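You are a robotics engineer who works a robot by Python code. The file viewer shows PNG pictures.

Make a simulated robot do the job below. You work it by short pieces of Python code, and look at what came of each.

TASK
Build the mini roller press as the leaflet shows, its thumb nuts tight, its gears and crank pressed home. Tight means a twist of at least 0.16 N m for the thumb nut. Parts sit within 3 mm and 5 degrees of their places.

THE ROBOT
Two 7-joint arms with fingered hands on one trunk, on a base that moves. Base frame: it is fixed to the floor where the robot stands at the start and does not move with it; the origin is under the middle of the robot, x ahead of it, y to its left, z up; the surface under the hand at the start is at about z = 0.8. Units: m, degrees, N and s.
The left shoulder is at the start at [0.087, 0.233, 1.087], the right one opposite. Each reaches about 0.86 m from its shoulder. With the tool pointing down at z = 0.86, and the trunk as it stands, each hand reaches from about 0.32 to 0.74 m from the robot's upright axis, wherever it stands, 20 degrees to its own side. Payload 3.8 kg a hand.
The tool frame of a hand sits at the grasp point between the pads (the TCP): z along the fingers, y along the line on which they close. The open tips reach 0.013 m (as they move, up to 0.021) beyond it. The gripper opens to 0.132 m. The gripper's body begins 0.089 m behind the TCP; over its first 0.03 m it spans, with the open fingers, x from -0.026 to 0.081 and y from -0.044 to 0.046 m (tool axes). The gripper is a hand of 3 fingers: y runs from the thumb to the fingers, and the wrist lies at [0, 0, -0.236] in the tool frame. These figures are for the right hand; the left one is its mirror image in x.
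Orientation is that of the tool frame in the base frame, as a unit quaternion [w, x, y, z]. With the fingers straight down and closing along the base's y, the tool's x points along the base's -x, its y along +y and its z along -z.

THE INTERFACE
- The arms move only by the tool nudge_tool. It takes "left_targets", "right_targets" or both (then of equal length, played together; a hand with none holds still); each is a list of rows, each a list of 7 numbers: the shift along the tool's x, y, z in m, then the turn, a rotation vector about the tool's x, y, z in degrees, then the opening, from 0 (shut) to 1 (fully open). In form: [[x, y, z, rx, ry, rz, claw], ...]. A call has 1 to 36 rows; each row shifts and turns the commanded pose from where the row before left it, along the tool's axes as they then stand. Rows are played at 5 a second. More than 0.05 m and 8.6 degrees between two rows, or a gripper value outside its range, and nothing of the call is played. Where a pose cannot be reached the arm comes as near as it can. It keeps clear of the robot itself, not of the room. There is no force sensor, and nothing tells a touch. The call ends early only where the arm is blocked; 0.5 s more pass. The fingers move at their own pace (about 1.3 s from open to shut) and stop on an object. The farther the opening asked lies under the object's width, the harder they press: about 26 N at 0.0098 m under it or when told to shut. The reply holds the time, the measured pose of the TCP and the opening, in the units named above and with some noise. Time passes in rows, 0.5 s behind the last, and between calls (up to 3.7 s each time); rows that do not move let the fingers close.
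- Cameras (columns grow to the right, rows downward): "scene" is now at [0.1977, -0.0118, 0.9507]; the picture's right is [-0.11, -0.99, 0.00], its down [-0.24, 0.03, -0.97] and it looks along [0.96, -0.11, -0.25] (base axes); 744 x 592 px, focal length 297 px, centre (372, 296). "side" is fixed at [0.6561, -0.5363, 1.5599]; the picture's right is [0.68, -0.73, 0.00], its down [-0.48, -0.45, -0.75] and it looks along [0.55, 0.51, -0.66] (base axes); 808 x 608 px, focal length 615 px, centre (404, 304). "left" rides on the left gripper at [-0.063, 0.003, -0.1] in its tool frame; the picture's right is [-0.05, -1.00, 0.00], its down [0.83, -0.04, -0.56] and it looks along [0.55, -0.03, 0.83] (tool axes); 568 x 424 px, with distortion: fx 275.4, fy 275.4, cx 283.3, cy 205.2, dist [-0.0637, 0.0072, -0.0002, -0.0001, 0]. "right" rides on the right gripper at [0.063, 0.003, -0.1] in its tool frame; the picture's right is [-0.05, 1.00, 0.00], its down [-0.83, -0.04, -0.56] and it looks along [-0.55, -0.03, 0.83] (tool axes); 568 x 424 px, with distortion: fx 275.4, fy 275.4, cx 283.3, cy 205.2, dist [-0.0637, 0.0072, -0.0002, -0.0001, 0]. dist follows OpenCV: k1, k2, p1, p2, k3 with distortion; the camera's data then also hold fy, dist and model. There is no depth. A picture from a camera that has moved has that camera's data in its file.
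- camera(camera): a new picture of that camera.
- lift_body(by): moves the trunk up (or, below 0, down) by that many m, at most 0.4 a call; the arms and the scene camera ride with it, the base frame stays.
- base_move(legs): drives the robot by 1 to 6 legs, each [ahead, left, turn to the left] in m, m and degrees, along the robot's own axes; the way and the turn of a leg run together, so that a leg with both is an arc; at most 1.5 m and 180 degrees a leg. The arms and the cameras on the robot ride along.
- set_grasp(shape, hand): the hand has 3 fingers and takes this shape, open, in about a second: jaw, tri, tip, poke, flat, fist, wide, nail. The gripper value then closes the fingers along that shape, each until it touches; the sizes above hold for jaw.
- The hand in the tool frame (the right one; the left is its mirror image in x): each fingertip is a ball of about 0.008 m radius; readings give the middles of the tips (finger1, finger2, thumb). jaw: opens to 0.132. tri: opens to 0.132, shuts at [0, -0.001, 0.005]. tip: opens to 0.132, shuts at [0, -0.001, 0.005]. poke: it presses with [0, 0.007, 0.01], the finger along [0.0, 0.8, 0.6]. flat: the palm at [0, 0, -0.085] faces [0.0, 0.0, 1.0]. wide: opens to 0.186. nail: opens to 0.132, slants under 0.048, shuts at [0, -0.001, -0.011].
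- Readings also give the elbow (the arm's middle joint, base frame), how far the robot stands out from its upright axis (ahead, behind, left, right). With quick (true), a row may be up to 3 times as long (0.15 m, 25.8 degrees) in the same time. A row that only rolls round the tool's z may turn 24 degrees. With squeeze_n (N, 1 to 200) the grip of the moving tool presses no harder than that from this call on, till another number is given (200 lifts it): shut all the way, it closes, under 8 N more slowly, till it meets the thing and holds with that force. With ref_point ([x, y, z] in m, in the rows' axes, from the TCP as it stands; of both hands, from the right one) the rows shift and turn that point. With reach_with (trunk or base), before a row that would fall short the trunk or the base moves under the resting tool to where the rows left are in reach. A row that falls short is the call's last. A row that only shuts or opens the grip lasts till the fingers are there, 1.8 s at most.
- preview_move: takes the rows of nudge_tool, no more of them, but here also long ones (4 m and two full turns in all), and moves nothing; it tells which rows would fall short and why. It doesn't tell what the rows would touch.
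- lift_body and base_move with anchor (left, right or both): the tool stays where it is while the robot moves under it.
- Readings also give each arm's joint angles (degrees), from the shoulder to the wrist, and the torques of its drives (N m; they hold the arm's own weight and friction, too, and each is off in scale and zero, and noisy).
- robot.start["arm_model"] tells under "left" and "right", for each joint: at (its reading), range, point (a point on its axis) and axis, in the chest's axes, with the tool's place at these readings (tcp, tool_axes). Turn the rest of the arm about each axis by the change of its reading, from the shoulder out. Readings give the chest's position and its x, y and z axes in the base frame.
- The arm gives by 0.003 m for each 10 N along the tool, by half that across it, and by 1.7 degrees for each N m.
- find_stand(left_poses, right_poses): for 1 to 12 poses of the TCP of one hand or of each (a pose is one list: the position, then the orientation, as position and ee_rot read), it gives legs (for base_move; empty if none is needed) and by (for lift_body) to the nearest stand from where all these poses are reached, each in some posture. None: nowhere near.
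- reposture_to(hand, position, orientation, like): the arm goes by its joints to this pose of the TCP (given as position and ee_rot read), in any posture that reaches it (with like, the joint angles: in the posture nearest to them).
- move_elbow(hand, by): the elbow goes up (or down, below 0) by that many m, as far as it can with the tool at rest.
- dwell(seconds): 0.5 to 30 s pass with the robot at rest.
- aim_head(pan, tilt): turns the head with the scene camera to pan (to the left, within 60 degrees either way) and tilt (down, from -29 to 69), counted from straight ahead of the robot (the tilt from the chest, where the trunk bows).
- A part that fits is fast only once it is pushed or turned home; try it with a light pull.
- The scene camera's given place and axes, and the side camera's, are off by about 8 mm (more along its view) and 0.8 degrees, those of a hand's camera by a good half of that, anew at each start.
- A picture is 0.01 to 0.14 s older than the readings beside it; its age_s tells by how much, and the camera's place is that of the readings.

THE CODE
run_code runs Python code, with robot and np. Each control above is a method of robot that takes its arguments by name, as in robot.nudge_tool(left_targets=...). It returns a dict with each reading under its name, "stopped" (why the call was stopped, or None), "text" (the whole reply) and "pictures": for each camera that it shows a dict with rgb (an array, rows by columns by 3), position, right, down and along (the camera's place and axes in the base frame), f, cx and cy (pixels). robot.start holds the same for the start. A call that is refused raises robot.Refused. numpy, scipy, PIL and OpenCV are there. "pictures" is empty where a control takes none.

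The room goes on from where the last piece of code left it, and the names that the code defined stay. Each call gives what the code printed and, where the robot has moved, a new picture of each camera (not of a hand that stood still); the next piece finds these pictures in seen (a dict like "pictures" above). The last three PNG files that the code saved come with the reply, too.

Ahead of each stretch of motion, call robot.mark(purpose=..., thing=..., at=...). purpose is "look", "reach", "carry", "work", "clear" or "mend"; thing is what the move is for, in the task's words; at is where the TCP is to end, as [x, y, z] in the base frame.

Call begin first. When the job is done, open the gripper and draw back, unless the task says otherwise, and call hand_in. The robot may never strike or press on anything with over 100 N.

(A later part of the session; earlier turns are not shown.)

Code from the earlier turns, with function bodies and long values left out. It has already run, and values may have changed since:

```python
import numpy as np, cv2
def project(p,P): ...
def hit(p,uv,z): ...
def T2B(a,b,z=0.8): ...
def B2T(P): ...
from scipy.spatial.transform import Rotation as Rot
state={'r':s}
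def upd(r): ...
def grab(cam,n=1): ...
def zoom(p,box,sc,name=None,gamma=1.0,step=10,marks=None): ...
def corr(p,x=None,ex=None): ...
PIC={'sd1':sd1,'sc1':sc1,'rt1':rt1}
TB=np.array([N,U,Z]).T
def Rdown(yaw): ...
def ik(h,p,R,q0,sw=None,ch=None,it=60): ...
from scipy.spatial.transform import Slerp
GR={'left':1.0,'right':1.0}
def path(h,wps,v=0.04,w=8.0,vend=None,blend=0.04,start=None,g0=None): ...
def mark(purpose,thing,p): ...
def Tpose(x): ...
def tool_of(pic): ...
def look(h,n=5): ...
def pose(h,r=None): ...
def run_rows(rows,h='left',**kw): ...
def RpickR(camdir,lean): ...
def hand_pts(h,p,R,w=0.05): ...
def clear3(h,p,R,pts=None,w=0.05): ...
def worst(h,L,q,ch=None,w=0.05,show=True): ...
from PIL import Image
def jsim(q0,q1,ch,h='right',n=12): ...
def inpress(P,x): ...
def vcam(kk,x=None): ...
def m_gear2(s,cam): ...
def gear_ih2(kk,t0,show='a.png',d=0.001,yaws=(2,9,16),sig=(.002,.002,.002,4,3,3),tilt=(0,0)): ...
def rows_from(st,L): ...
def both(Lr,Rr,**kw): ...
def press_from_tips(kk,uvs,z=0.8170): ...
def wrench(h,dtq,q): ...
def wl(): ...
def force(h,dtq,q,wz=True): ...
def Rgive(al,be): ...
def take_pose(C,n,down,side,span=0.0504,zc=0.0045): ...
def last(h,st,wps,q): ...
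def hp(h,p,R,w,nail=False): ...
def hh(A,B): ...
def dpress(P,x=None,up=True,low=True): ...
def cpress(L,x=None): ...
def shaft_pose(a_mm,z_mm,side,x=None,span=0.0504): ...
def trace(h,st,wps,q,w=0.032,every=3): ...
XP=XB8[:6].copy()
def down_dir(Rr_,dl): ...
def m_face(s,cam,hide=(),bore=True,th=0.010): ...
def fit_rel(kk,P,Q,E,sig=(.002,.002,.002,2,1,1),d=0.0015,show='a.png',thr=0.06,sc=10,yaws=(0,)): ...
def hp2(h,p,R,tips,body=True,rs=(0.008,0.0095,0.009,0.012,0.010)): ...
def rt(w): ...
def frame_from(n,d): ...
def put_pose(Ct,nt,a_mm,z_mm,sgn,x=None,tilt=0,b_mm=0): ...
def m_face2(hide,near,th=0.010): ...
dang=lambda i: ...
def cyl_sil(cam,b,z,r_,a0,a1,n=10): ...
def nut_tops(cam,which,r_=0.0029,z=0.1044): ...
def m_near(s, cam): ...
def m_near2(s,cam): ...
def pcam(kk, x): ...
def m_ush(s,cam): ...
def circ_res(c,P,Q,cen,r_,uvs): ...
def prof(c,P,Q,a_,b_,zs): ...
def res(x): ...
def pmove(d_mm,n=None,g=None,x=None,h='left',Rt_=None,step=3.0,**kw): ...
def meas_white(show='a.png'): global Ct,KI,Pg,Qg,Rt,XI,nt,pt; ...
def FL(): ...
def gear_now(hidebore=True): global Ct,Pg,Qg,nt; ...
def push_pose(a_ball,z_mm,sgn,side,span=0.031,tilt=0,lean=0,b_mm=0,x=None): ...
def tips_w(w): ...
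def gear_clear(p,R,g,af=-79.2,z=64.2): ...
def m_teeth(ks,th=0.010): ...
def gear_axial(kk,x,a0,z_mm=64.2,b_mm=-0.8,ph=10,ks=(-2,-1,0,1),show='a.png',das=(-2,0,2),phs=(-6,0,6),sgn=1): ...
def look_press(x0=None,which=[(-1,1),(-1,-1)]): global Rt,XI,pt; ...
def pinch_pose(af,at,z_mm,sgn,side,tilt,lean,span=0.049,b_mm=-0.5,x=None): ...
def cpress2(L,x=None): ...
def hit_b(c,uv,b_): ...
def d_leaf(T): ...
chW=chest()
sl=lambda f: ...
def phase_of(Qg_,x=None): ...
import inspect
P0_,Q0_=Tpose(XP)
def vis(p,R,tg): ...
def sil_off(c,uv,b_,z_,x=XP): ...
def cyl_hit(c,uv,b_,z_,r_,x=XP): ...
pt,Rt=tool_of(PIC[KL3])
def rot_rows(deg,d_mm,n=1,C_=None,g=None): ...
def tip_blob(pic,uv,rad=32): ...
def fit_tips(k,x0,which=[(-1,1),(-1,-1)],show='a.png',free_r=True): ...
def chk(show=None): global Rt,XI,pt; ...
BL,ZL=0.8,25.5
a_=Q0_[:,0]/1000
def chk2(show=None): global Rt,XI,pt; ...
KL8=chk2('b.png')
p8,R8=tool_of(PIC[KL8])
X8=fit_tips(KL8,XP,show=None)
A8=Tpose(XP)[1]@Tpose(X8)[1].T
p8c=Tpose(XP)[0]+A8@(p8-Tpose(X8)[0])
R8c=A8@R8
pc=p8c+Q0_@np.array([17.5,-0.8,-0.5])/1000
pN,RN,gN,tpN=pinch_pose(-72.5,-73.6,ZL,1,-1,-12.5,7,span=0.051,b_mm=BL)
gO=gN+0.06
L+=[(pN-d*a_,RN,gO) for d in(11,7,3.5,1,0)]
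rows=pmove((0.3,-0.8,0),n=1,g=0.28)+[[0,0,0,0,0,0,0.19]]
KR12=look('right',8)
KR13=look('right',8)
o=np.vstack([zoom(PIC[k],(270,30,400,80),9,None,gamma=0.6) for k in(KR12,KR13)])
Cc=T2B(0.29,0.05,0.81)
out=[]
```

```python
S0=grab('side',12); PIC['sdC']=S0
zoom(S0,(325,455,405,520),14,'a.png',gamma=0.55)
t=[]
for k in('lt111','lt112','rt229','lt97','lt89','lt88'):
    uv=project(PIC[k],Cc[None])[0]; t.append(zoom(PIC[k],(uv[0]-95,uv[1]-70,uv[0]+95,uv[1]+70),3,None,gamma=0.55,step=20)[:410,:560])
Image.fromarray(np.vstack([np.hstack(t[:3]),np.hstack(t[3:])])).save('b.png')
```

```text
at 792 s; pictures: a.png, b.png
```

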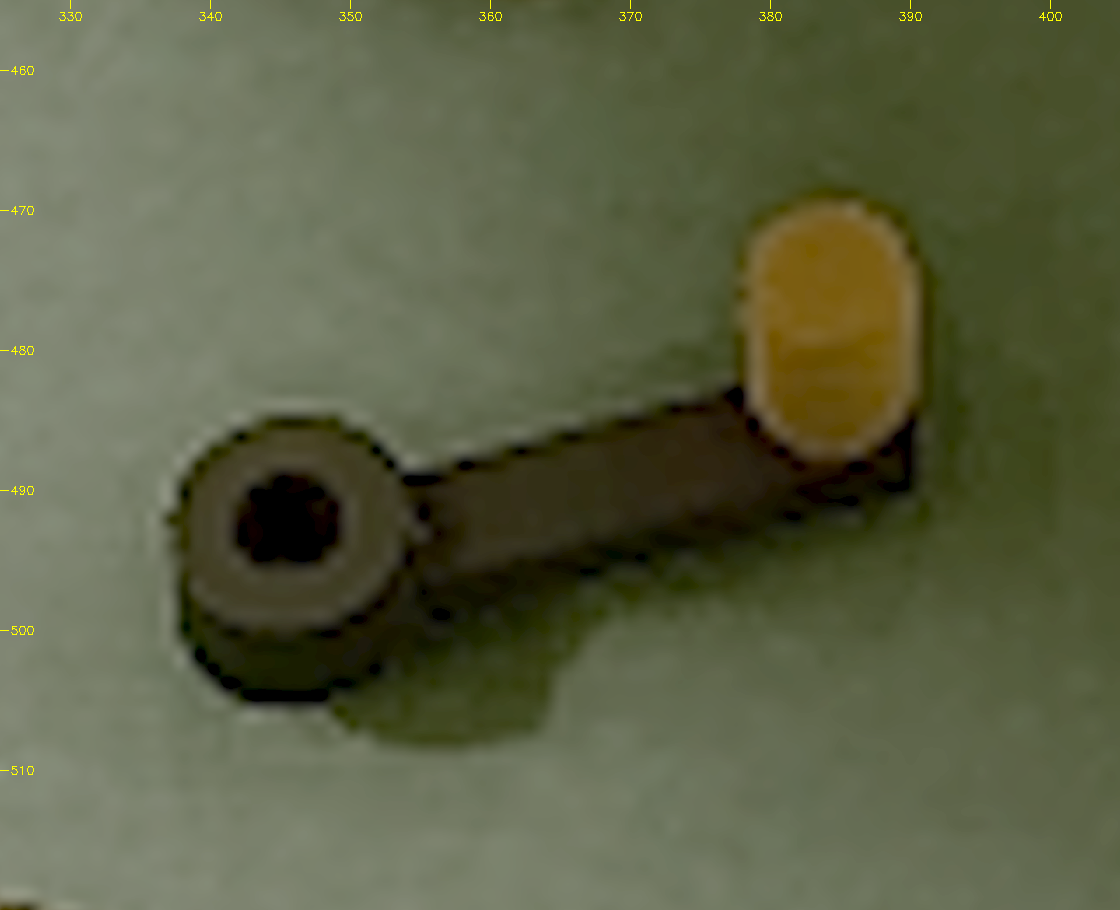

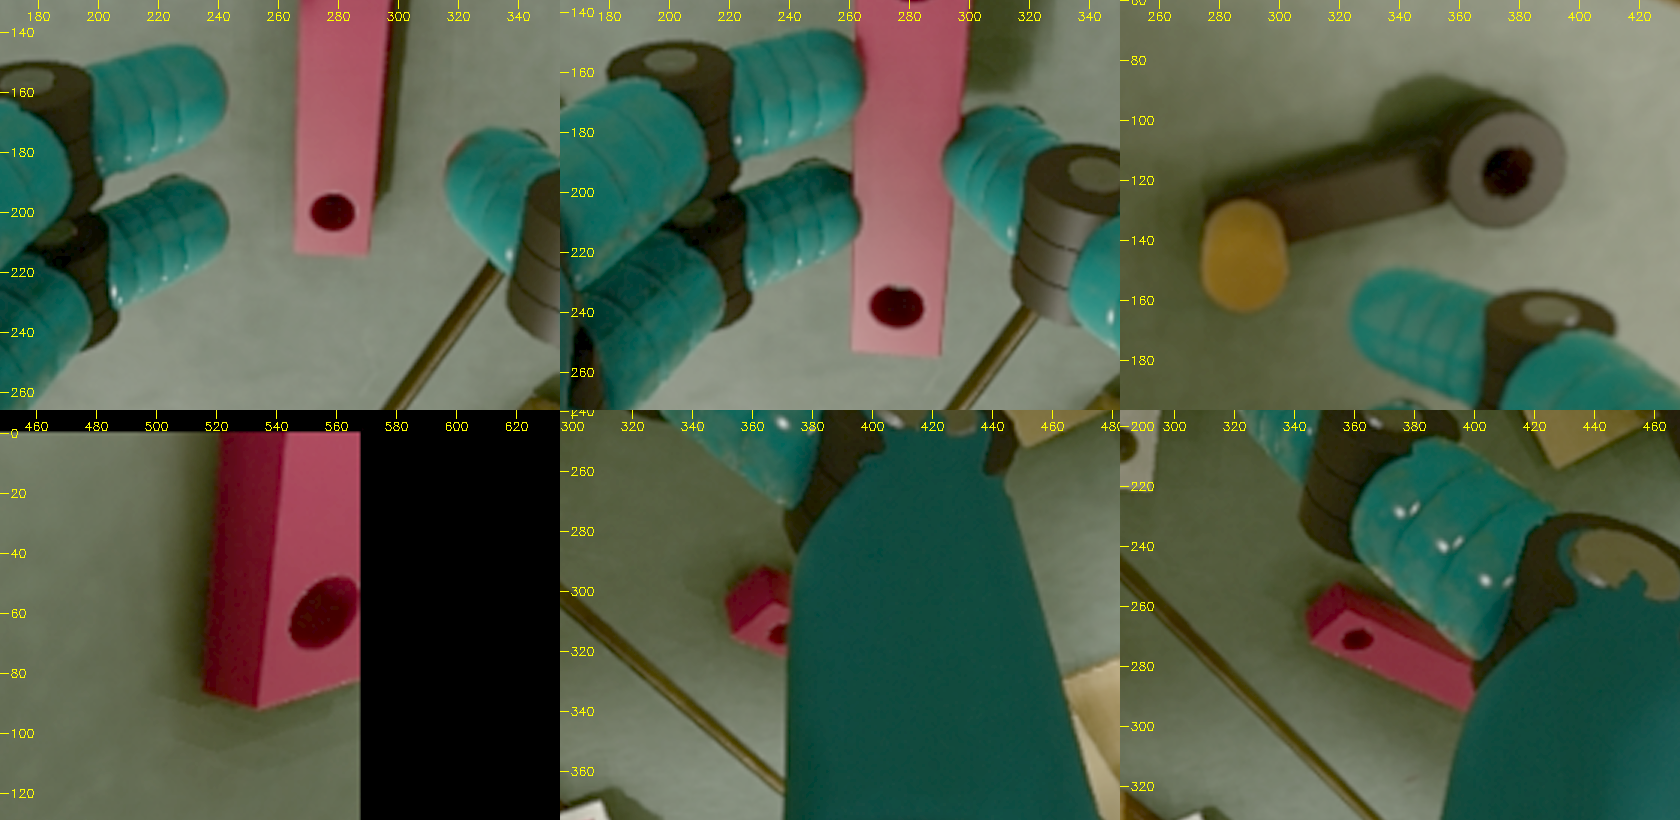

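```python
Pl=T2B(0.06,0.60,0.84); nl=TB@np.array([-0.874,0,0.486]); out=[]
for k,p_ in PIC.items():
    try:
        v=np.asarray(p_['position'])-Pl; d=np.linalg.norm(v); uv=project(p_,Pl[None])[0]; h_,w_=p_['rgb'].shape[:2]
        if 0<uv[0]<w_ and 0<uv[1]<h_ and -v@p_['along']>0 and v@nl/d>0.3: out.append((round(float(p_['f']/d*np.sqrt(v@nl/d))),k,uv.round(0).tolist()))
    except Exception as e: pass
print(sorted(out)[::-1][:12]); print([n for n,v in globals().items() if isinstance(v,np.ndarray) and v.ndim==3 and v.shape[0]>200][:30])
import glob; print(glob.glob('*.png'))
```

```text
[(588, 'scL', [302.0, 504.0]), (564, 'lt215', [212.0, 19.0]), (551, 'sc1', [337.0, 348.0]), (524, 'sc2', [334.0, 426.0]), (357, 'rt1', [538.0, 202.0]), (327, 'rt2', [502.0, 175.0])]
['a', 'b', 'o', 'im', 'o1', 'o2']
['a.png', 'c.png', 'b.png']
at 792 s; pictures: none, as the robot has not moved
```

```python
Image.fromarray(PIC['scL']['rgb']).resize((1488,1184),Image.BICUBIC).save('a.png'); Image.fromarray(PIC['sc1']['rgb']).resize((1488,1184),Image.BICUBIC).save('b.png')
```

```text
at 792 s; pictures: a.png, b.png
```

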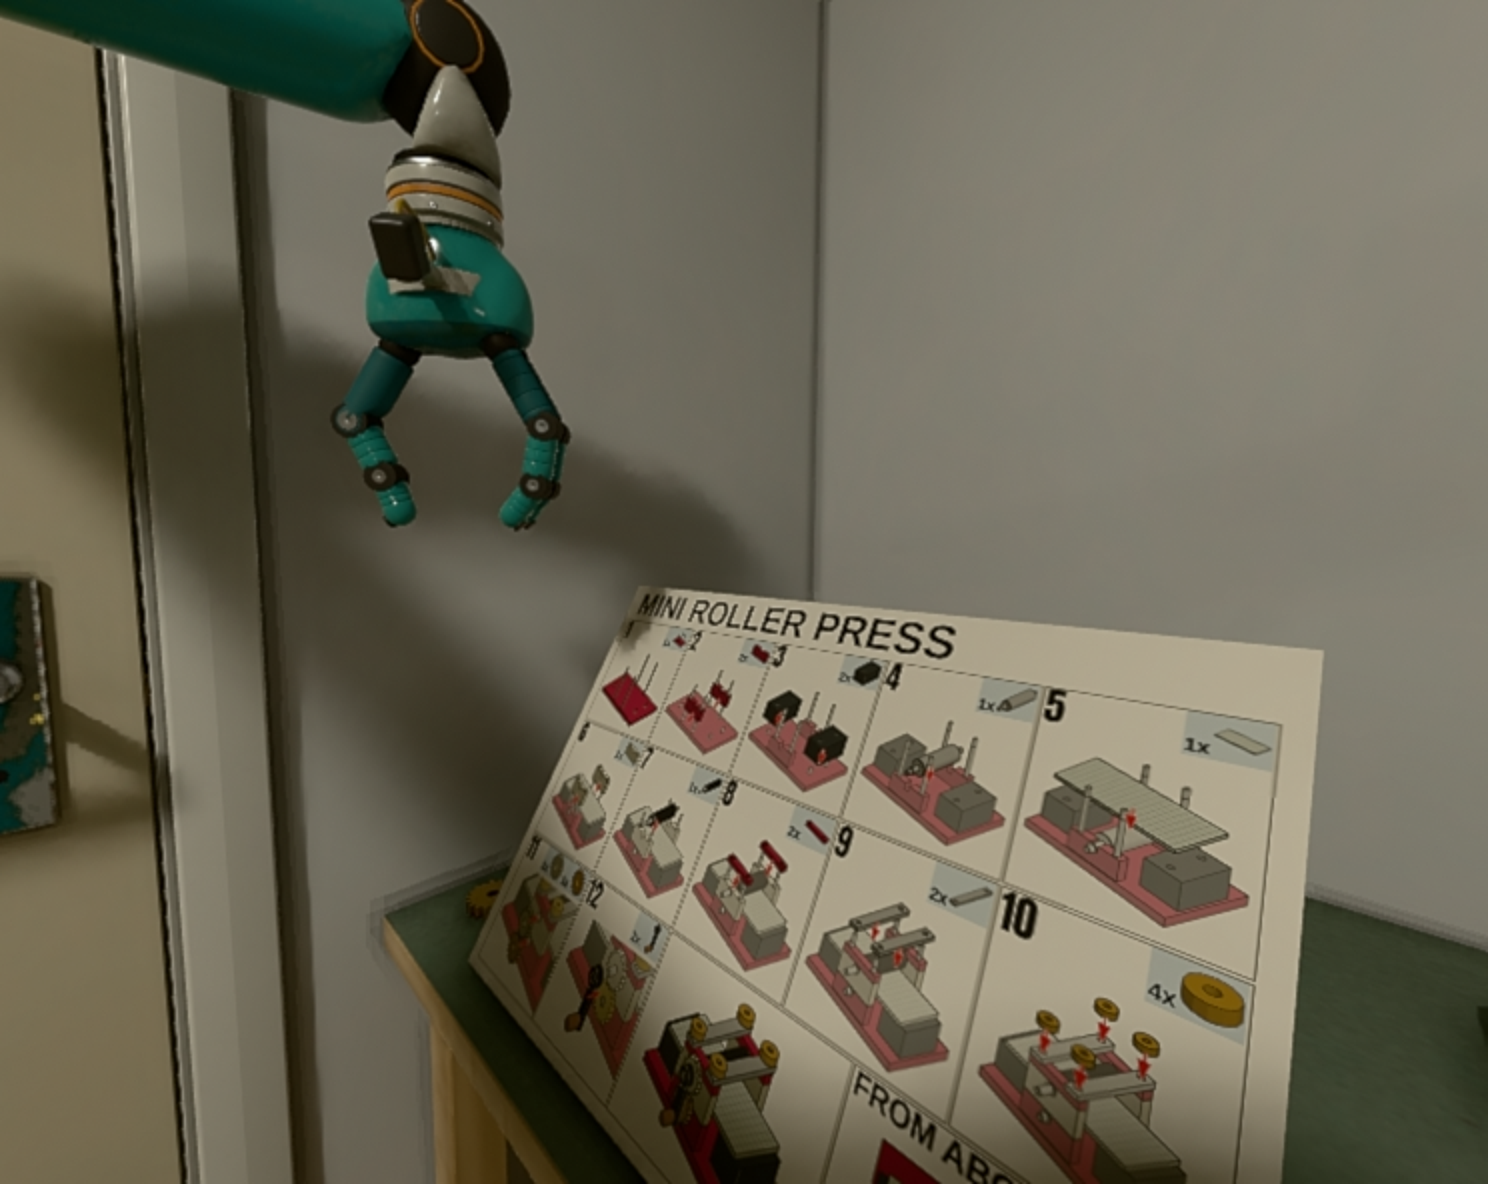

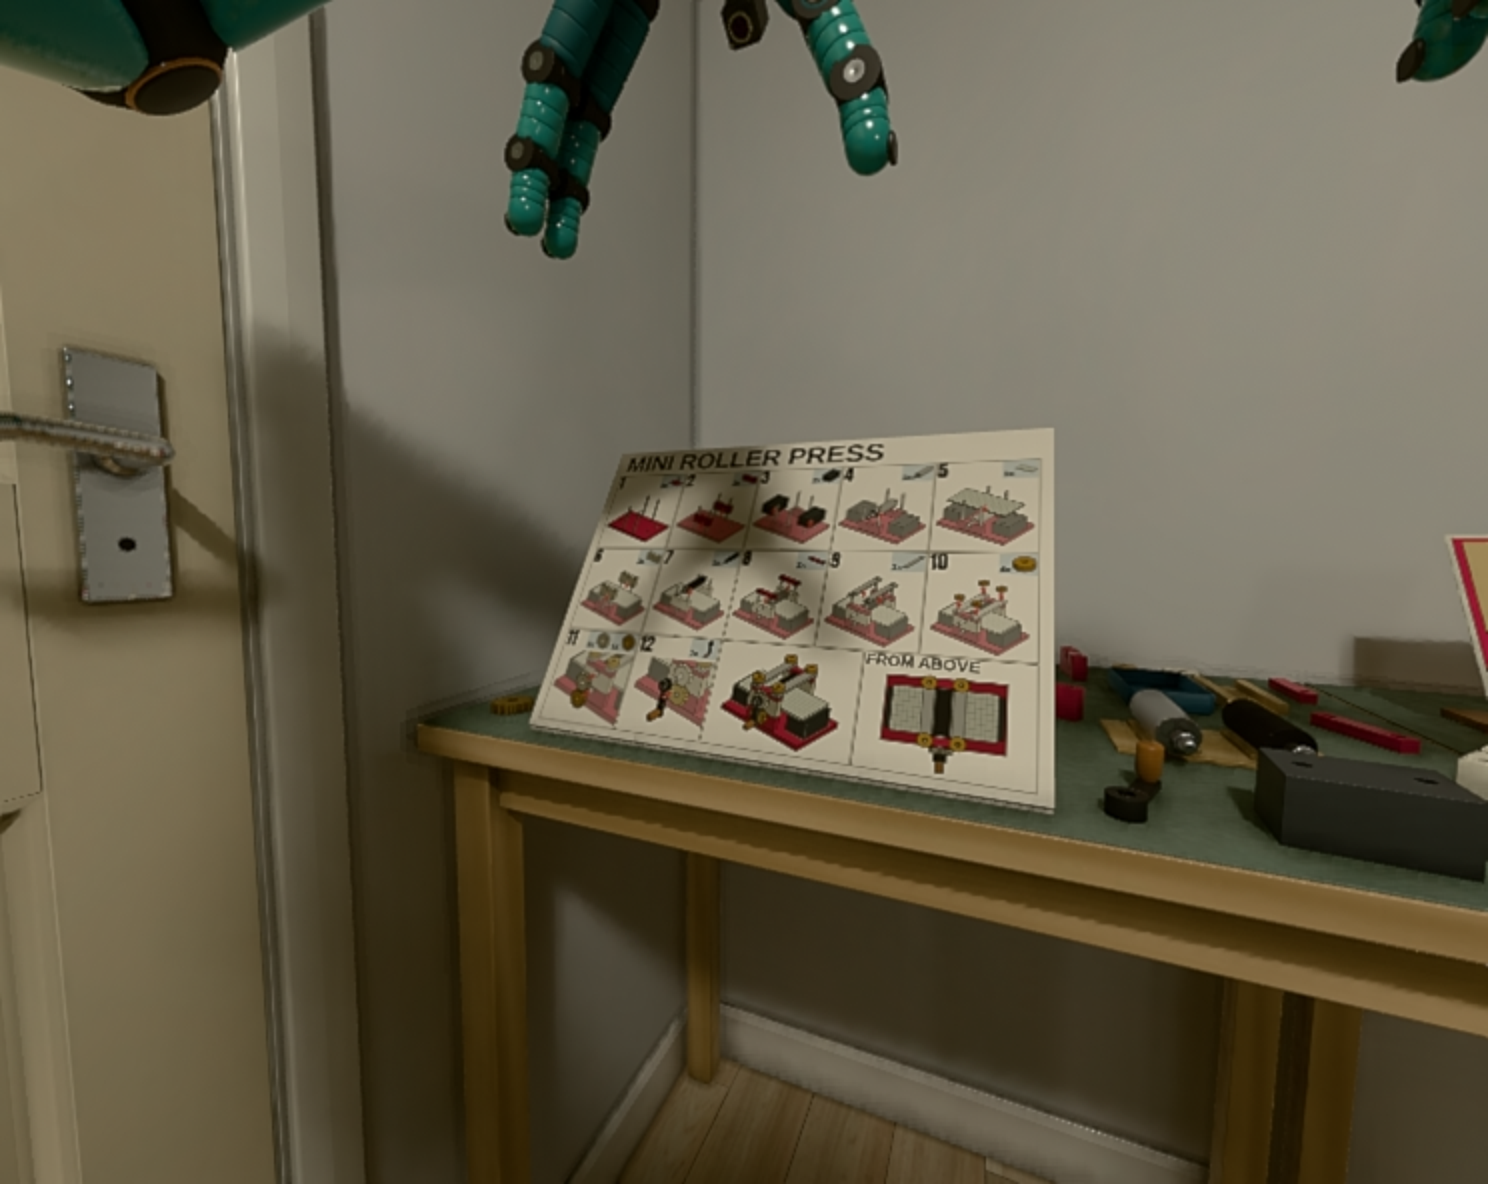

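```python
zoom(PIC['sc1'],(275,315,520,395),6,'a.png',gamma=0.7,step=0)
zoom(PIC['scL'],(270,440,400,592),8,'b.png',gamma=0.6,step=0)
o=np.hstack([zoom(PIC['sc1'],(450,360,495,395),16,None,gamma=0.7,step=0),zoom(PIC['sc1'],(542,362,592,416),16*35/54,None,gamma=0.6,step=0)[:560]]); Image.fromarray(o).save('c.png')
```

```text
at 792 s; pictures: a.png, b.png, c.png
```

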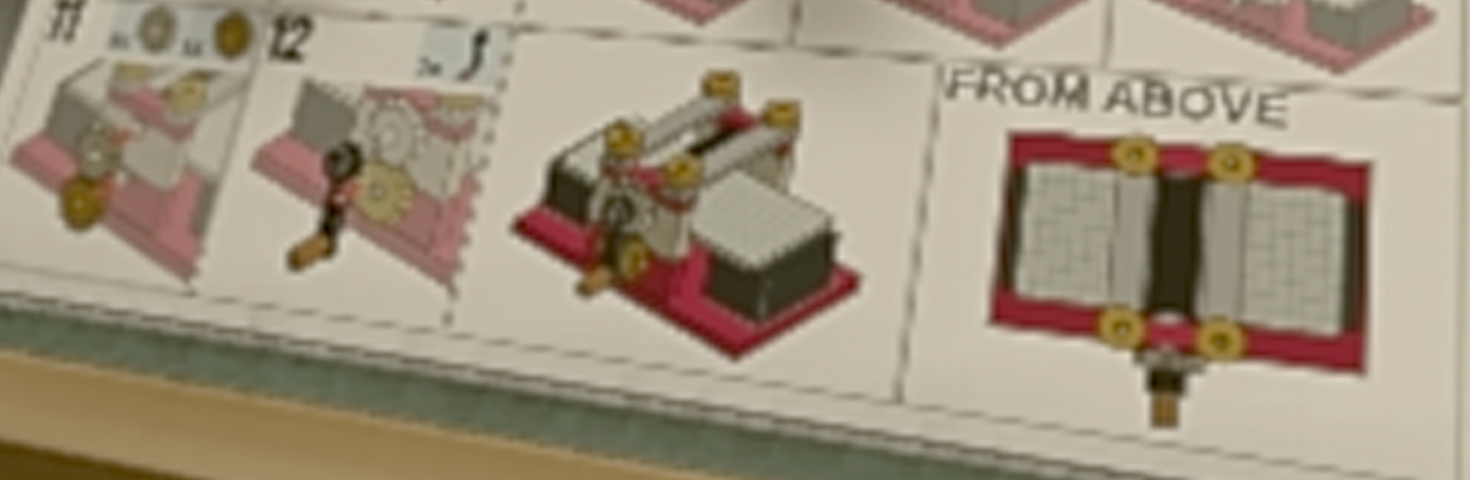

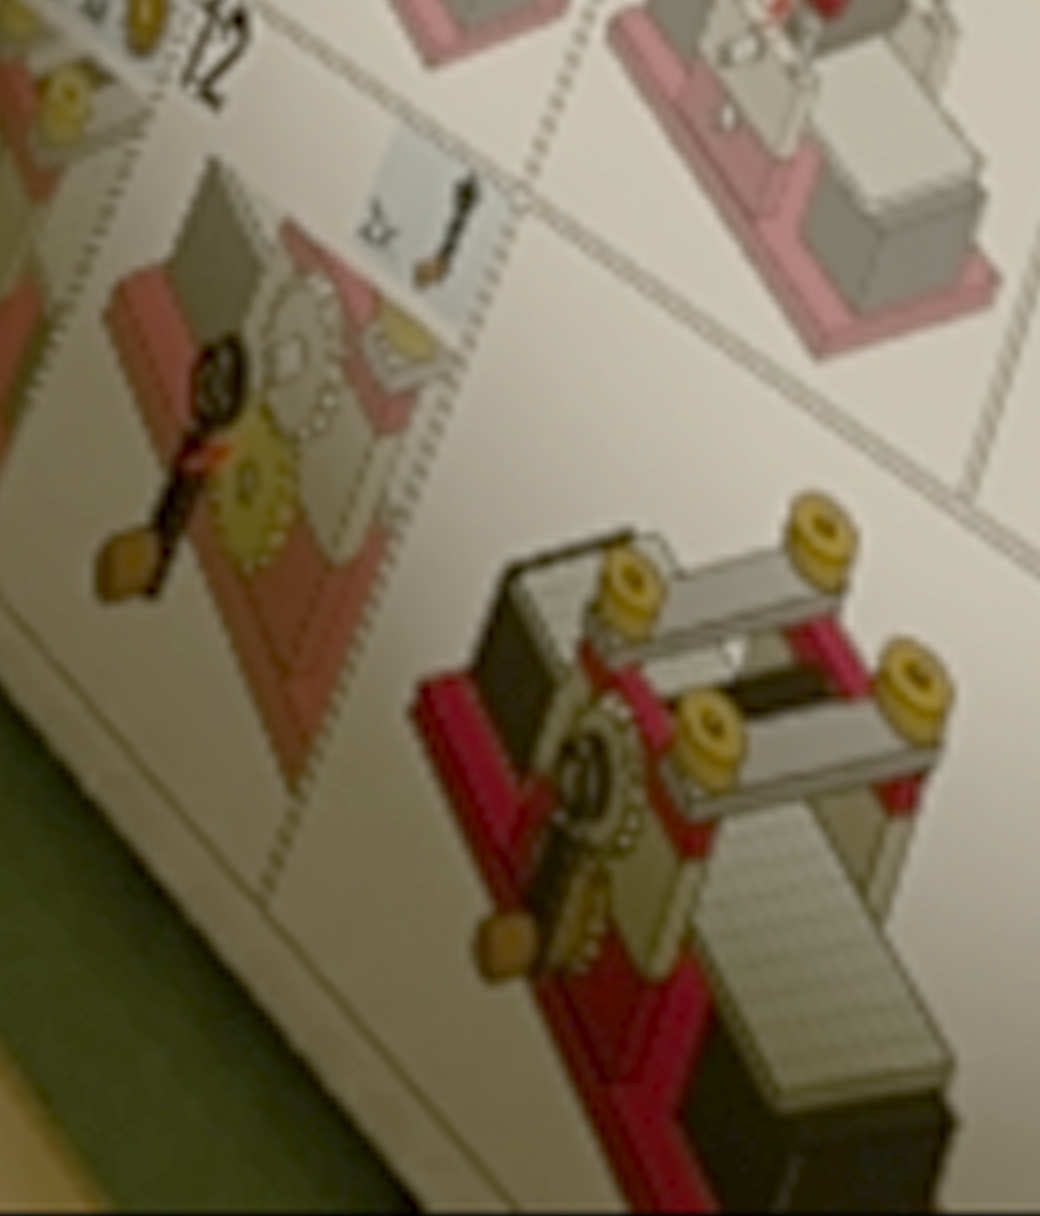

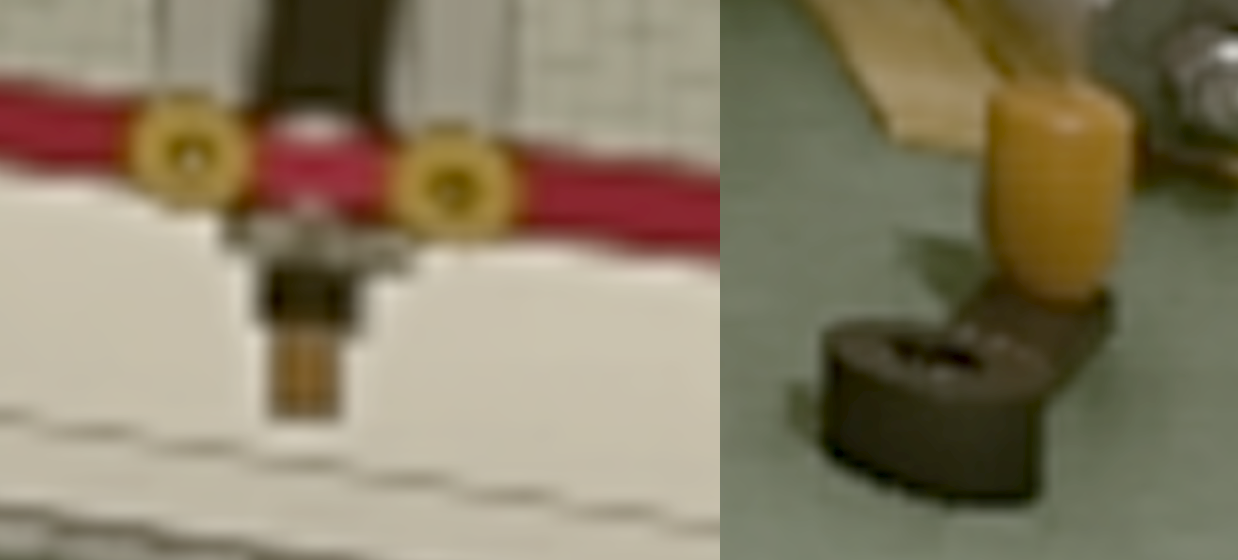

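```python
zoom(PIC['rt229'],(262,78,408,172),9,'a.png',gamma=0.5)
print(B2T(PIC['rt229']['position']),B2T(PIC['sdC']['position']))
```

```text
[0.34083402 0.00731432 0.9761    ] [ 0.46518837 -0.38624951  1.5599    ]
at 792 s; pictures: a.png
```

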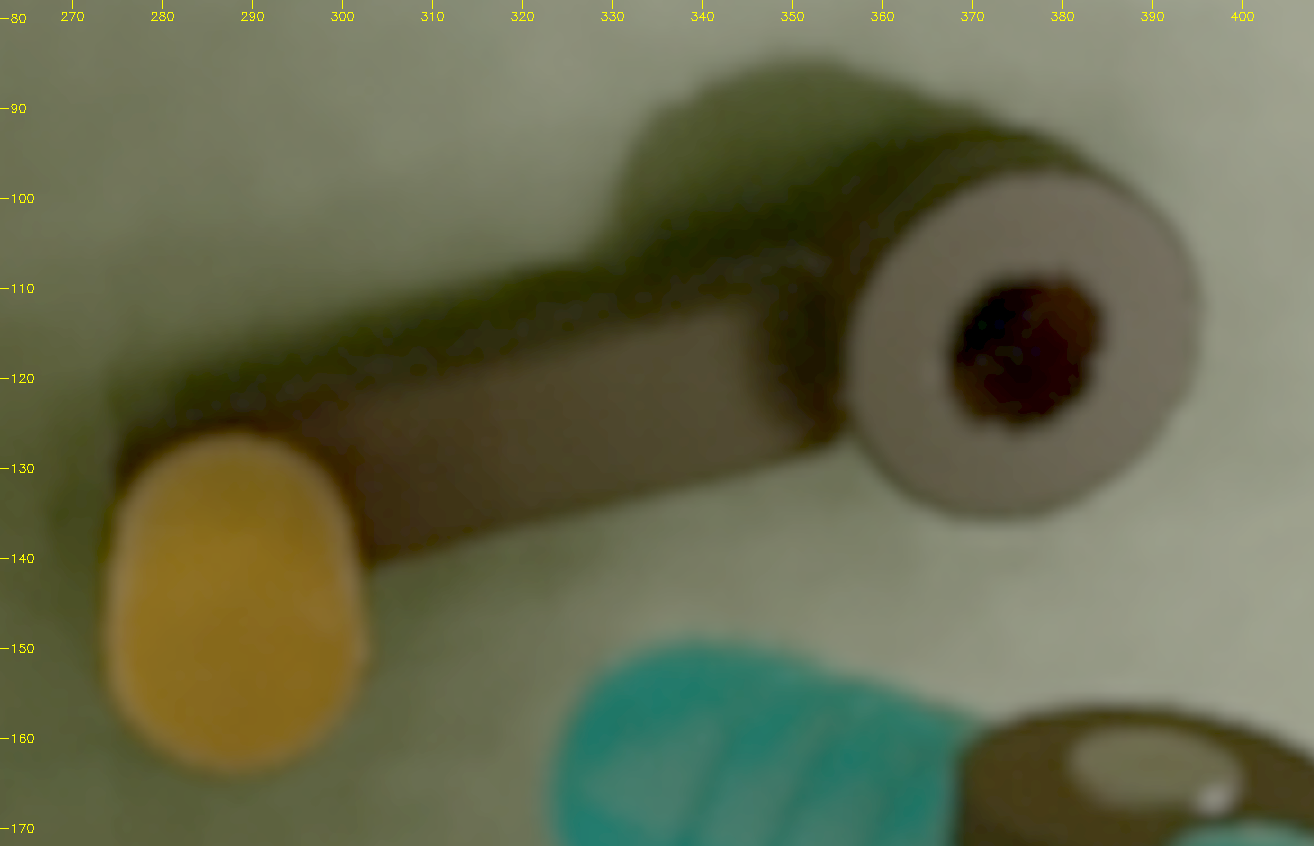

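```python
cr=corr(PIC['rt229']); cs=corr(PIC['sdC'])
for z in(0.8145,0.816): print('hub',B2T(hit(cr,(376,116.5),z)).round(4),B2T(hit(cs,(345.7,492.2),z)).round(4))
for z in(0.828,0.831): print('handle',B2T(hit(cr,(288.3,150),z)).round(4),B2T(hit(cs,(384.4,474.5),z)).round(4))
qR=np.array(state['r']['right_joint angles']); qL=np.array(state['r']['left_joint angles'])
HP=T2B(0.318,0.067,0.825)
for cd in(305,):
  for lean in(0,10,20):
    Rp=RpickR(cd,lean); qe,m6,W=last('right',pose('right'),[(HP+np.array([0,0,0.06]),Rp),(HP,Rp)],qR); print(cd,lean,qe.round(0),round(m6),W)
Rr=Rgive(50,95)
for CHh in[(0.37,0.38,0.96),(0.37,0.40,0.98),(0.37,0.39,0.97)]:
    Ch=T2B(*CHh); pR=Ch-Rr@np.array([0,0.0565,0.02]); q,e,pts=ik('right',pR,Rr,qR,None,chW); print(CHh,B2T(pR).round(3),q.round(0),round(e,4),clear3('right',pR,Rr,pts,0.02))
    for dl in(-20,-12,0,12,20):
        pL,RL=take_pose(Ch,Rr[:,2],down_dir(Rr,dl),-1,span=0.039); qq,m6,W=last('left',(pt,Rt),[(T2B(0.29,0.56,0.95),Rt),(pL-0.04*RL[:,2],RL),(pL,RL)],qL)
        Qg=np.c_[-Rr[:,1],np.cross(Rr[:,2],-Rr[:,1]),Rr[:,2]]; tQ=RL.T@Qg; nt_=tQ[:,2]
        p5,R5=put_pose(np.zeros(3),nt_,-90,64,1,tilt=0); v=Q0_.T@R5@tQ[:,0]
        print('   ',dl,qq.round(0),round(m6),W,hh(hp2('left',pL,RL,tips_w(0.021)),hp2('right',pR,Rr,tips_w(0.011))),'hang at tilt0 %.1f'%np.degrees(np.arctan2(v[1],-v[2])))
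```

```text
hub [0.2713 0.0351 0.8145] [0.2751 0.0345 0.8145]
hub [0.2719 0.0348 0.816 ] [0.2755 0.0336 0.816 ]
handle [0.3166 0.0657 0.828 ] [0.3201 0.0665 0.828 ]
handle [0.317  0.0645 0.831 ] [0.3207 0.0646 0.831 ]
305 0 [  59.   80.  -69.  110.   81.  -70. -156.] 63 {'leaf': 0.151, 'back': 0.1, 'far': 0.48, 'table': 0.011, 'e': 0}
305 10 [  54.   80.  -62.  104.   93.  -69. -168.] 62 {'leaf': 0.151, 'back': 0.102, 'far': 0.481, 'table': 0.009, 'e': 0}
305 20 [  22.   62.  -12.   96.   83.  -95. -172.] 62 {'leaf': 0.151, 'back': 0.105, 'far': 0.481, 'table': 0.007, 'e': 0.05}
(0.37, 0.38, 0.96) [0.375 0.329 0.93 ] [ 66.  63. -64.  93. 122. -46. -57.] 0.0 {'leaf': (0.142, 'cam'), 'back': (0.156, 'wrist'), 'far': (0.5, 'tip'), 'table': (0.104, 'tip')}
    -20 [ 117.   41. -119.   96.  -37.   10.   52.] 10 {'leaf': 0.036, 'back': 0.179, 'far': 0.085, 'table': 0.042, 'e': 0} (0.012, 'tip', 'dist') hang at tilt0 20.0
    -12 [ 112.   41. -112.   87.  -30.   25.   43.] 25 {'leaf': 0.037, 'back': 0.17, 'far': 0.094, 'table': 0.042, 'e': 0} (0.0135, 'tip', 'dist') hang at tilt0 12.0
    0 [ 108.   36. -108.   71.  -23.   47.   33.] 47 {'leaf': 0.036, 'back': 0.158, 'far': 0.106, 'table': 0.042, 'e': 0} (0.0155, 'tip', 'mid') hang at tilt0 -0.0
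    12 [ 104.   26. -105.   49.  -19.   70.   28.] 50 {'leaf': 0.037, 'back': 0.127, 'far': 0.106, 'table': 0.042, 'e': 0} (0.0174, 'tip', 'mid') hang at tilt0 -12.0
    20 [ 98.   5. -95.   4. -28. 100.  21.] 50 {'leaf': 0.036, 'back': 0.092, 'far': 0.106, 'table': 0.042, 'e': 0.009} (0.0187, 'tip', 'mid') hang at tilt0 -20.0
(0.37, 0.4, 0.98) [0.375 0.349 0.95 ] [ 70.  62. -65.  93. 120. -46. -53.] 0.0 {'leaf': (0.127, 'cam'), 'back': (0.156, 'wrist'), 'far': (0.48, 'tip'), 'table': (0.124, 'tip')}
    -20 [ 118.   45. -118.   97.  -36.   13.   50.] 13 {'leaf': 0.036, 'back': 0.179, 'far': 0.075, 'table': 0.042, 'e': 0} (0.012, 'tip', 'dist') hang at tilt0 20.0
    -12 [ 113.   44. -112.   88.  -29.   28.   41.] 28 {'leaf': 0.037, 'back': 0.17, 'far': 0.083, 'table': 0.042, 'e': 0} (0.0135, 'tip', 'dist') hang at tilt0 12.0
    0 [ 109.   39. -108.   72.  -22.   49.   32.] 49 {'leaf': 0.036, 'back': 0.158, 'far': 0.106, 'table': 0.042, 'e': 0} (0.0155, 'tip', 'mid') hang at tilt0 -0.0
    12 [ 105.   29. -106.   50.  -18.   72.   27.] 50 {'leaf': 0.037, 'back': 0.127, 'far': 0.106, 'table': 0.042, 'e': 0} (0.0174, 'tip', 'mid') hang at tilt0 -12.0
    20 [100.  16. -94.  22. -28.  94.  25.] 50 {'leaf': 0.036, 'back': 0.092, 'far': 0.106, 'table': 0.042, 'e': 0.009} (0.0187, 'tip', 'mid') hang at tilt0 -20.0
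(0.37, 0.39, 0.97) [0.375 0.339 0.94 ] [ 68.  62. -64.  93. 121. -46. -55.] 0.0 {'leaf': (0.134, 'cam'), 'back': (0.156, 'wrist'), 'far': (0.49, 'tip'), 'table': (0.114, 'tip')}
    -20 [ 117.   43. -119.   96.  -36.   12.   51.] 12 {'leaf': 0.036, 'back': 0.179, 'far': 0.08, 'table': 0.042, 'e': 0} (0.012, 'tip', 'dist') hang at tilt0 20.0
    -12 [ 112.   43. -112.   88.  -30.   27.   42.] 27 {'leaf': 0.037, 'back': 0.17, 'far': 0.088, 'table': 0.042, 'e': 0} (0.0135, 'tip', 'dist') hang at tilt0 12.0
    0 [ 108.   37. -108.   72.  -22.   48.   33.] 48 {'leaf': 0.036, 'back': 0.158, 'far': 0.106, 'table': 0.042, 'e': 0} (0.0155, 'tip', 'mid') hang at tilt0 -0.0
    12 [ 105.   28. -106.   50.  -18.   71.   27.] 50 {'leaf': 0.037, 'back': 0.127, 'far': 0.106, 'table': 0.042, 'e': 0} (0.0174, 'tip', 'mid') hang at tilt0 -12.0
    20 [ 99.  14. -95.  21. -27.  93.  25.] 50 {'leaf': 0.036, 'back': 0.092, 'far': 0.106, 'table': 0.042, 'e': 0.009} (0.0187, 'tip', 'mid') hang at tilt0 -20.0
at 792 s; pictures: none, as the robot has not moved
```

```python
Rr0=Rgive(50,95); CH2=T2B(0.37,0.39,0.97)
def crank_frame(R):  # x: hub->handle, z: toward the press (inner face normal)
    return np.c_[-R[:,1],np.cross(R[:,2],-R[:,1]),R[:,2]]
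pLt,RLt=take_pose(CH2,Rr0[:,2],down_dir(Rr0,0),-1,span=0.039)
for phi in(-10,10):
    RrG=Rr0@Rot.from_euler('z',phi,degrees=True).as_matrix(); tQ=RLt.T@crank_frame(RrG)
    p5,R5=put_pose(np.zeros(3),tQ[:,2],-90,64,1,tilt=0); v=Q0_.T@R5@tQ[:,0]; pRG=CH2-RrG@np.array([0,0.0565,0.02])
    print(phi,'hang at tilt0 %.1f'%np.degrees(np.arctan2(v[1],-v[2])),hh(hp2('left',pLt,RLt,tips_w(0.021)),hp2('right',pRG,RrG,tips_w(0.011))),hh(hp2('left',pLt,RLt,tips_w(0.04)),hp2('right',pRG,RrG,tips_w(0.035))))
Ck=RLt.T@(CH2-pLt); nk=RLt.T@Rr0[:,2]; print(Ck,nk)
for tilt in(0,-5,-10):
    for am in(-108,-85):
        p,R=put_pose(Ck,nk,am,64.2,1,tilt=tilt,b_mm=-0.6); q,e,pts=ik('left',p,R,qL,None,chW); print(tilt,am,q.round(0),clear3('left',p,R,pts,0.021),cpress2(hp2('left',p,R,tips_w(0.021))))
```

```text
-10 hang at tilt0 -10.0 (0.0171, 'tip', 'mid') (0.0085, 'tip', 'dist')
10 hang at tilt0 10.0 (0.0139, 'tip', 'dist') (0.0022, 'tip', 'dist')
[-0.0064  0.      0.0045] [-0.95148591 -0.30769231  0.        ]
0 -108 [ 112.   53. -121.   98.  -70.   52.  -35.] {'leaf': (0.04, 'knuck'), 'back': (0.24, 'cam'), 'far': (0.059, 'elbow'), 'table': (0.071, 'tip')} (0.0126, 'ush', 'tip')
0 -85 [ 111.   51. -119.   92.  -68.   54.  -38.] {'leaf': (0.062, 'knuck'), 'back': (0.217, 'cam'), 'far': (0.068, 'elbow'), 'table': (0.071, 'tip')} (-0.0004, 'white', 'tip')
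-5 -108 [ 114.   50. -123.   98.  -73.   54.  -30.] {'leaf': (0.041, 'knuck'), 'back': (0.24, 'cam'), 'far': (0.075, 'elbow'), 'table': (0.069, 'tip')} (0.0126, 'ush', 'tip')
-5 -85 [ 113.   48. -121.   92.  -71.   55.  -33.] {'leaf': (0.063, 'knuck'), 'back': (0.217, 'cam'), 'far': (0.084, 'elbow'), 'table': (0.069, 'tip')} (-0.0004, 'white', 'tip')
-10 -108 [ 116.   47. -124.   99.  -77.   55.  -24.] {'leaf': (0.041, 'hand'), 'back': (0.241, 'cam'), 'far': (0.092, 'elbow'), 'table': (0.068, 'tip')} (0.0127, 'ush', 'tip')
-10 -85 [ 114.   44. -123.   93.  -74.   57.  -28.] {'leaf': (0.064, 'hand'), 'back': (0.218, 'cam'), 'far': (0.101, 'elbow'), 'table': (0.068, 'tip')} (-0.0004, 'white', 'tip')
at 792 s; pictures: none, as the robot has not moved
```

```python
RrG=Rr0@Rot.from_euler('z',-10,degrees=True).as_matrix(); pRG=CH2-RrG@np.array([0,0.0565,0.02])
pW=pLt-0.055*RLt[:,2]+0.010*Rr0[:,2]
kk=look('left',6); pt,Rt=tool_of(PIC[kk])
_,RU=put_pose(Ck,nk,-95,64,1,tilt=-12)
W=[(pt-9*a_+np.array([0,0,0.004]),Slerp([0,1],Rot.from_matrix([Rt,RU]))(0.3).as_matrix(),0.31),(pt-12*a_+np.array([0,0,0.075]),RU,0.36),(T2B(0.30,0.53,0.965),Slerp([0,1],Rot.from_matrix([RU,RLt]))(0.3).as_matrix(),0.4),(pW,RLt,0.4)]
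LL=[(pt,Rt,0.30),(pt-1*a_,Rt,0.31)]+path('left',W,v=0.022,w=7,blend=0.02,start=(pt-1*a_,Rt),g0=0.31)
Rp=RpickR(305,0); HP=T2B(0.318,0.066,0.825)
LR=path('right',[(T2B(0.345,0.17,0.95),Slerp([0,1],Rot.from_matrix([pose('right')[1],Rp]))(0.6).as_matrix(),0.5),(HP+np.array([0,0,0.05]),Rp,0.32)],v=0.022,w=7,blend=0.05,g0=1.0)
print(len(LL),len(LR)); q=qL.copy(); q2=qR.copy()
for i in range(max(len(LL),len(LR))):
    pp,RR,g=LL[min(i,len(LL)-1)]; p2,R2,g2=LR[min(i,len(LR)-1)]
    q,e,pts=ik('left',pp,RR,q,None,chW); q2,e2,pts2=ik('right',p2,R2,q2,None,chW); H=hp2('left',pp,RR,tips_w(g*0.132)); c_=clear3('left',pp,RR,pts,g*0.132)
    print(i,inpress(pp,XP),c_['leaf'],c_['far'][0],cpress2(H),hh(H,hand_pts('right',p2,R2,g2*0.132))[0],q2.round(0),clear3('right',p2,R2,pts2,g2*0.132)['back'][0],round(e+e2,3))
```

```text
23 20
0 [-86.9  -0.4  30.6] (0.028, 'fore') 0.104 (0.0071, 'frame', 'dist') 0.153 [ 75.  59. -62.  82. 128. -62. -61.] 0.112 0.0
1 [-87.9  -0.4  30.6] (0.027, 'fore') 0.104 (0.0081, 'frame', 'dist') 0.1653 [ 74.  59. -61.  81. 128. -66. -67.] 0.108 0.0
2 [-95.9  -0.4  37.2] (0.033, 'fore') 0.102 (0.0142, 'frame', 'dist') 0.1821 [ 74.  59. -61.  80. 127. -70. -74.] 0.104 0.0
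3 [-96.8  -0.4  56.1] (0.047, 'hand') 0.101 (0.0083, 'white', 'tip') 0.1978 [ 75.  60. -61.  80. 126. -74. -80.] 0.101 0.0
4 [-97.7  -0.4  77.8] (0.052, 'hand') 0.099 (0.0056, 'white', 'tip') 0.2189 [ 75.  61. -61.  80. 125. -77. -86.] 0.1 0.0
5 [-98.   -2.3  98.2] (0.052, 'brk') 0.099 (0.0095, 'nut', 'dl') 0.2359 [ 75.  61. -61.  80. 124. -80. -92.] 0.1 0.0
6 [-95.2 -13.  112.1] (0.056, 'brk') 0.102 (0.0079, 'nut', 'tip') 0.2449 [ 75.  62. -61.  81. 122. -83. -97.] 0.102 0.0
7 [-90.1 -30.  121.4] (0.067, 'brk') 0.108 (0.0146, 'nut', 'tip') 0.2491 [  75.   64.  -61.   82.  120.  -85. -103.] 0.105 0.0
8 [-85.  -47.1 130.6] (0.076, 'brk') 0.113 (0.0286, 'nut', 'tip') 0.2567 [  75.   65.  -62.   83.  118.  -86. -108.] 0.11 0.0
9 [-79.8 -64.3 139.8] (0.08, 'prox') 0.119 (0.0315, 'nut', 'tip') 0.267 [  74.   66.  -62.   86.  116.  -87. -114.] 0.116 0.0
10 [-74.3 -79.3 147.7] (0.078, 'knuck') 0.123 (0.0387, 'nut', 'tip') 0.2804 [  74.   68.  -62.   88.  113.  -88. -119.] 0.124 0.0
11 [-68.  -89.8 153.1] (0.079, 'knuck') 0.124 (0.0452, 'nut', 'tip') 0.2981 [  73.   70.  -62.   91.  111.  -88. -124.] 0.133 0.0
12 [-61.3 -98.6 157.5] (0.081, 'knuck') 0.125 (0.052, 'nut', 'tip') 0.3039 [  72.   71.  -62.   94.  108.  -87. -129.] 0.144 0.0
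13 [ -54.6 -107.4  162. ] (0.084, 'knuck') 0.124 (0.0604, 'nut', 'tip') 0.3118 [  71.   73.  -63.   97.  104.  -86. -134.] 0.156 0.0
14 [ -48.  -116.2  166.4] (0.087, 'knuck') 0.124 (0.0701, 'nut', 'tip') 0.3181 [  69.   75.  -63.  100.  101.  -85. -139.] 0.169 0.0
15 [ -41.3 -125.   170.8] (0.09, 'knuck') 0.122 (0.0809, 'nut', 'tip') 0.3244 [  68.   77.  -64.  104.   97.  -83. -144.] 0.184 0.0
16 [ -34.7 -133.8  175.2] (0.095, 'knuck') 0.12 (0.0927, 'nut', 'tip') 0.3293 [  66.   79.  -64.  107.   94.  -81. -148.] 0.198 0.0
17 [ -28.  -142.5  179.6] (0.099, 'knuck') 0.117 (0.1053, 'nut', 'tip') 0.327 [  64.   81.  -65.  110.   90.  -78. -152.] 0.206 0.0
18 [ -21.4 -151.3  184. ] (0.105, 'knuck') 0.114 (0.1178, 'nut', 'cam') 0.3233 [  63.   83.  -65.  112.   88.  -76. -155.] 0.211 0.0
19 [ -14.7 -160.1  188.4] (0.108, 'knuck') 0.111 (0.1168, 'nut', 'cam') 0.3169 [  62.   84.  -65.  113.   86.  -75. -156.] 0.215 0.0
20 [  -9.  -167.7  192.2] (0.111, 'knuck') 0.108 (0.1164, 'nut', 'cam') 0.3074 [  62.   84.  -65.  113.   86.  -75. -156.] 0.215 0.0
21 [  -4.9 -173.1  194.9] (0.113, 'knuck') 0.106 (0.1166, 'nut', 'cam') 0.301 [  62.   84.  -65.  113.   86.  -75. -156.] 0.215 0.0
22 [  -2.4 -176.3  196.6] (0.115, 'knuck') 0.104 (0.1169, 'nut', 'cam') 0.2973 [  62.   84.  -65.  113.   86.  -75. -156.] 0.215 0.0
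at 796 s; pictures: none, as the robot has not moved
```

```python
W[1]=(pt-16*a_+np.array([0,0,0.088]),RU,0.36); W[0]=(pt-11*a_+np.array([0,0,0.005]),W[0][1],0.31)
LL=[(pt,Rt,0.30),(pt-1*a_,Rt,0.31)]+path('left',W,v=0.022,w=7,blend=0.02,start=(pt-1*a_,Rt),g0=0.31)
q=qL.copy(); print(min(cpress2(hp2('left',pp,RR,tips_w(g*0.132))) for pp,RR,g in LL[2:]))
worst('left',LL,q,chW,w=0.04)
mark('reach','crank',HP)
pr0=pose('right')
r=upd(robot.set_grasp(shape='jaw',hand='right')); GR['right']=1.0
r=both(rows_from((pt,Rt),LL),rows_from(pr0,LR),squeeze_n=16)
KC1=look('right',8); Image.fromarray(PIC[KC1]['rgb']).resize((1136,848),Image.BICUBIC).save('a.png')
```

```text
(0.0078, 'white', 'tip')
24 rows q [ 111.   43. -109.   73.  -20.   53.   30.] max|q| [120.  47. 127.  98.  88.  71.  30.] sw 34 {'leaf': (0.027, 'fore', 1), 'back': (0.162, 'knuck', 23), 'far': (0.096, 'elbow', 5), 'table': (0.028, 'tip', 0)}
stopped None
left t=802.7 TCP [0.3668 0.43   1.0123] yaw 109.1 tilt 40.0 w 0.0517 q [110.8, 43.5, -108.5, 73.5, -20.8, 52.1, 30.9] sw 34 {'leaf': (0.116, 'fing'), 'back': (0.161, 'fing'), 'far': (0.081, 'elbow')}
   tips [[-0.0123, 0.0335, 0.0064], [0.0111, 0.0337, 0.0048], [-0.0001, -0.0346, 0.0046]] tq [16.04, 3.74, 5.99, -3.1, 0.48, -0.19, 0.0]
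right t=802.7 TCP [0.3173 0.0673 0.874 ] yaw 125.1 tilt 0.2 w 0.0428 q [62.4, 83.4, -65.9, 113.2, 85.9, -75.2, -156.0] sw 11 {'leaf': (0.234, 'hand'), 'back': (0.211, 'cam'), 'far': (0.658, 'upper')}
   tips [[0.0121, 0.0293, 0.0046], [-0.0118, 0.0293, 0.0047], [0.0003, -0.031, 0.0037]] tq [10.13, 6.05, 6.7, -0.57, -0.06, 0.12, 0.0]
at 803 s; pictures: scene, right, left, side, a.png
```

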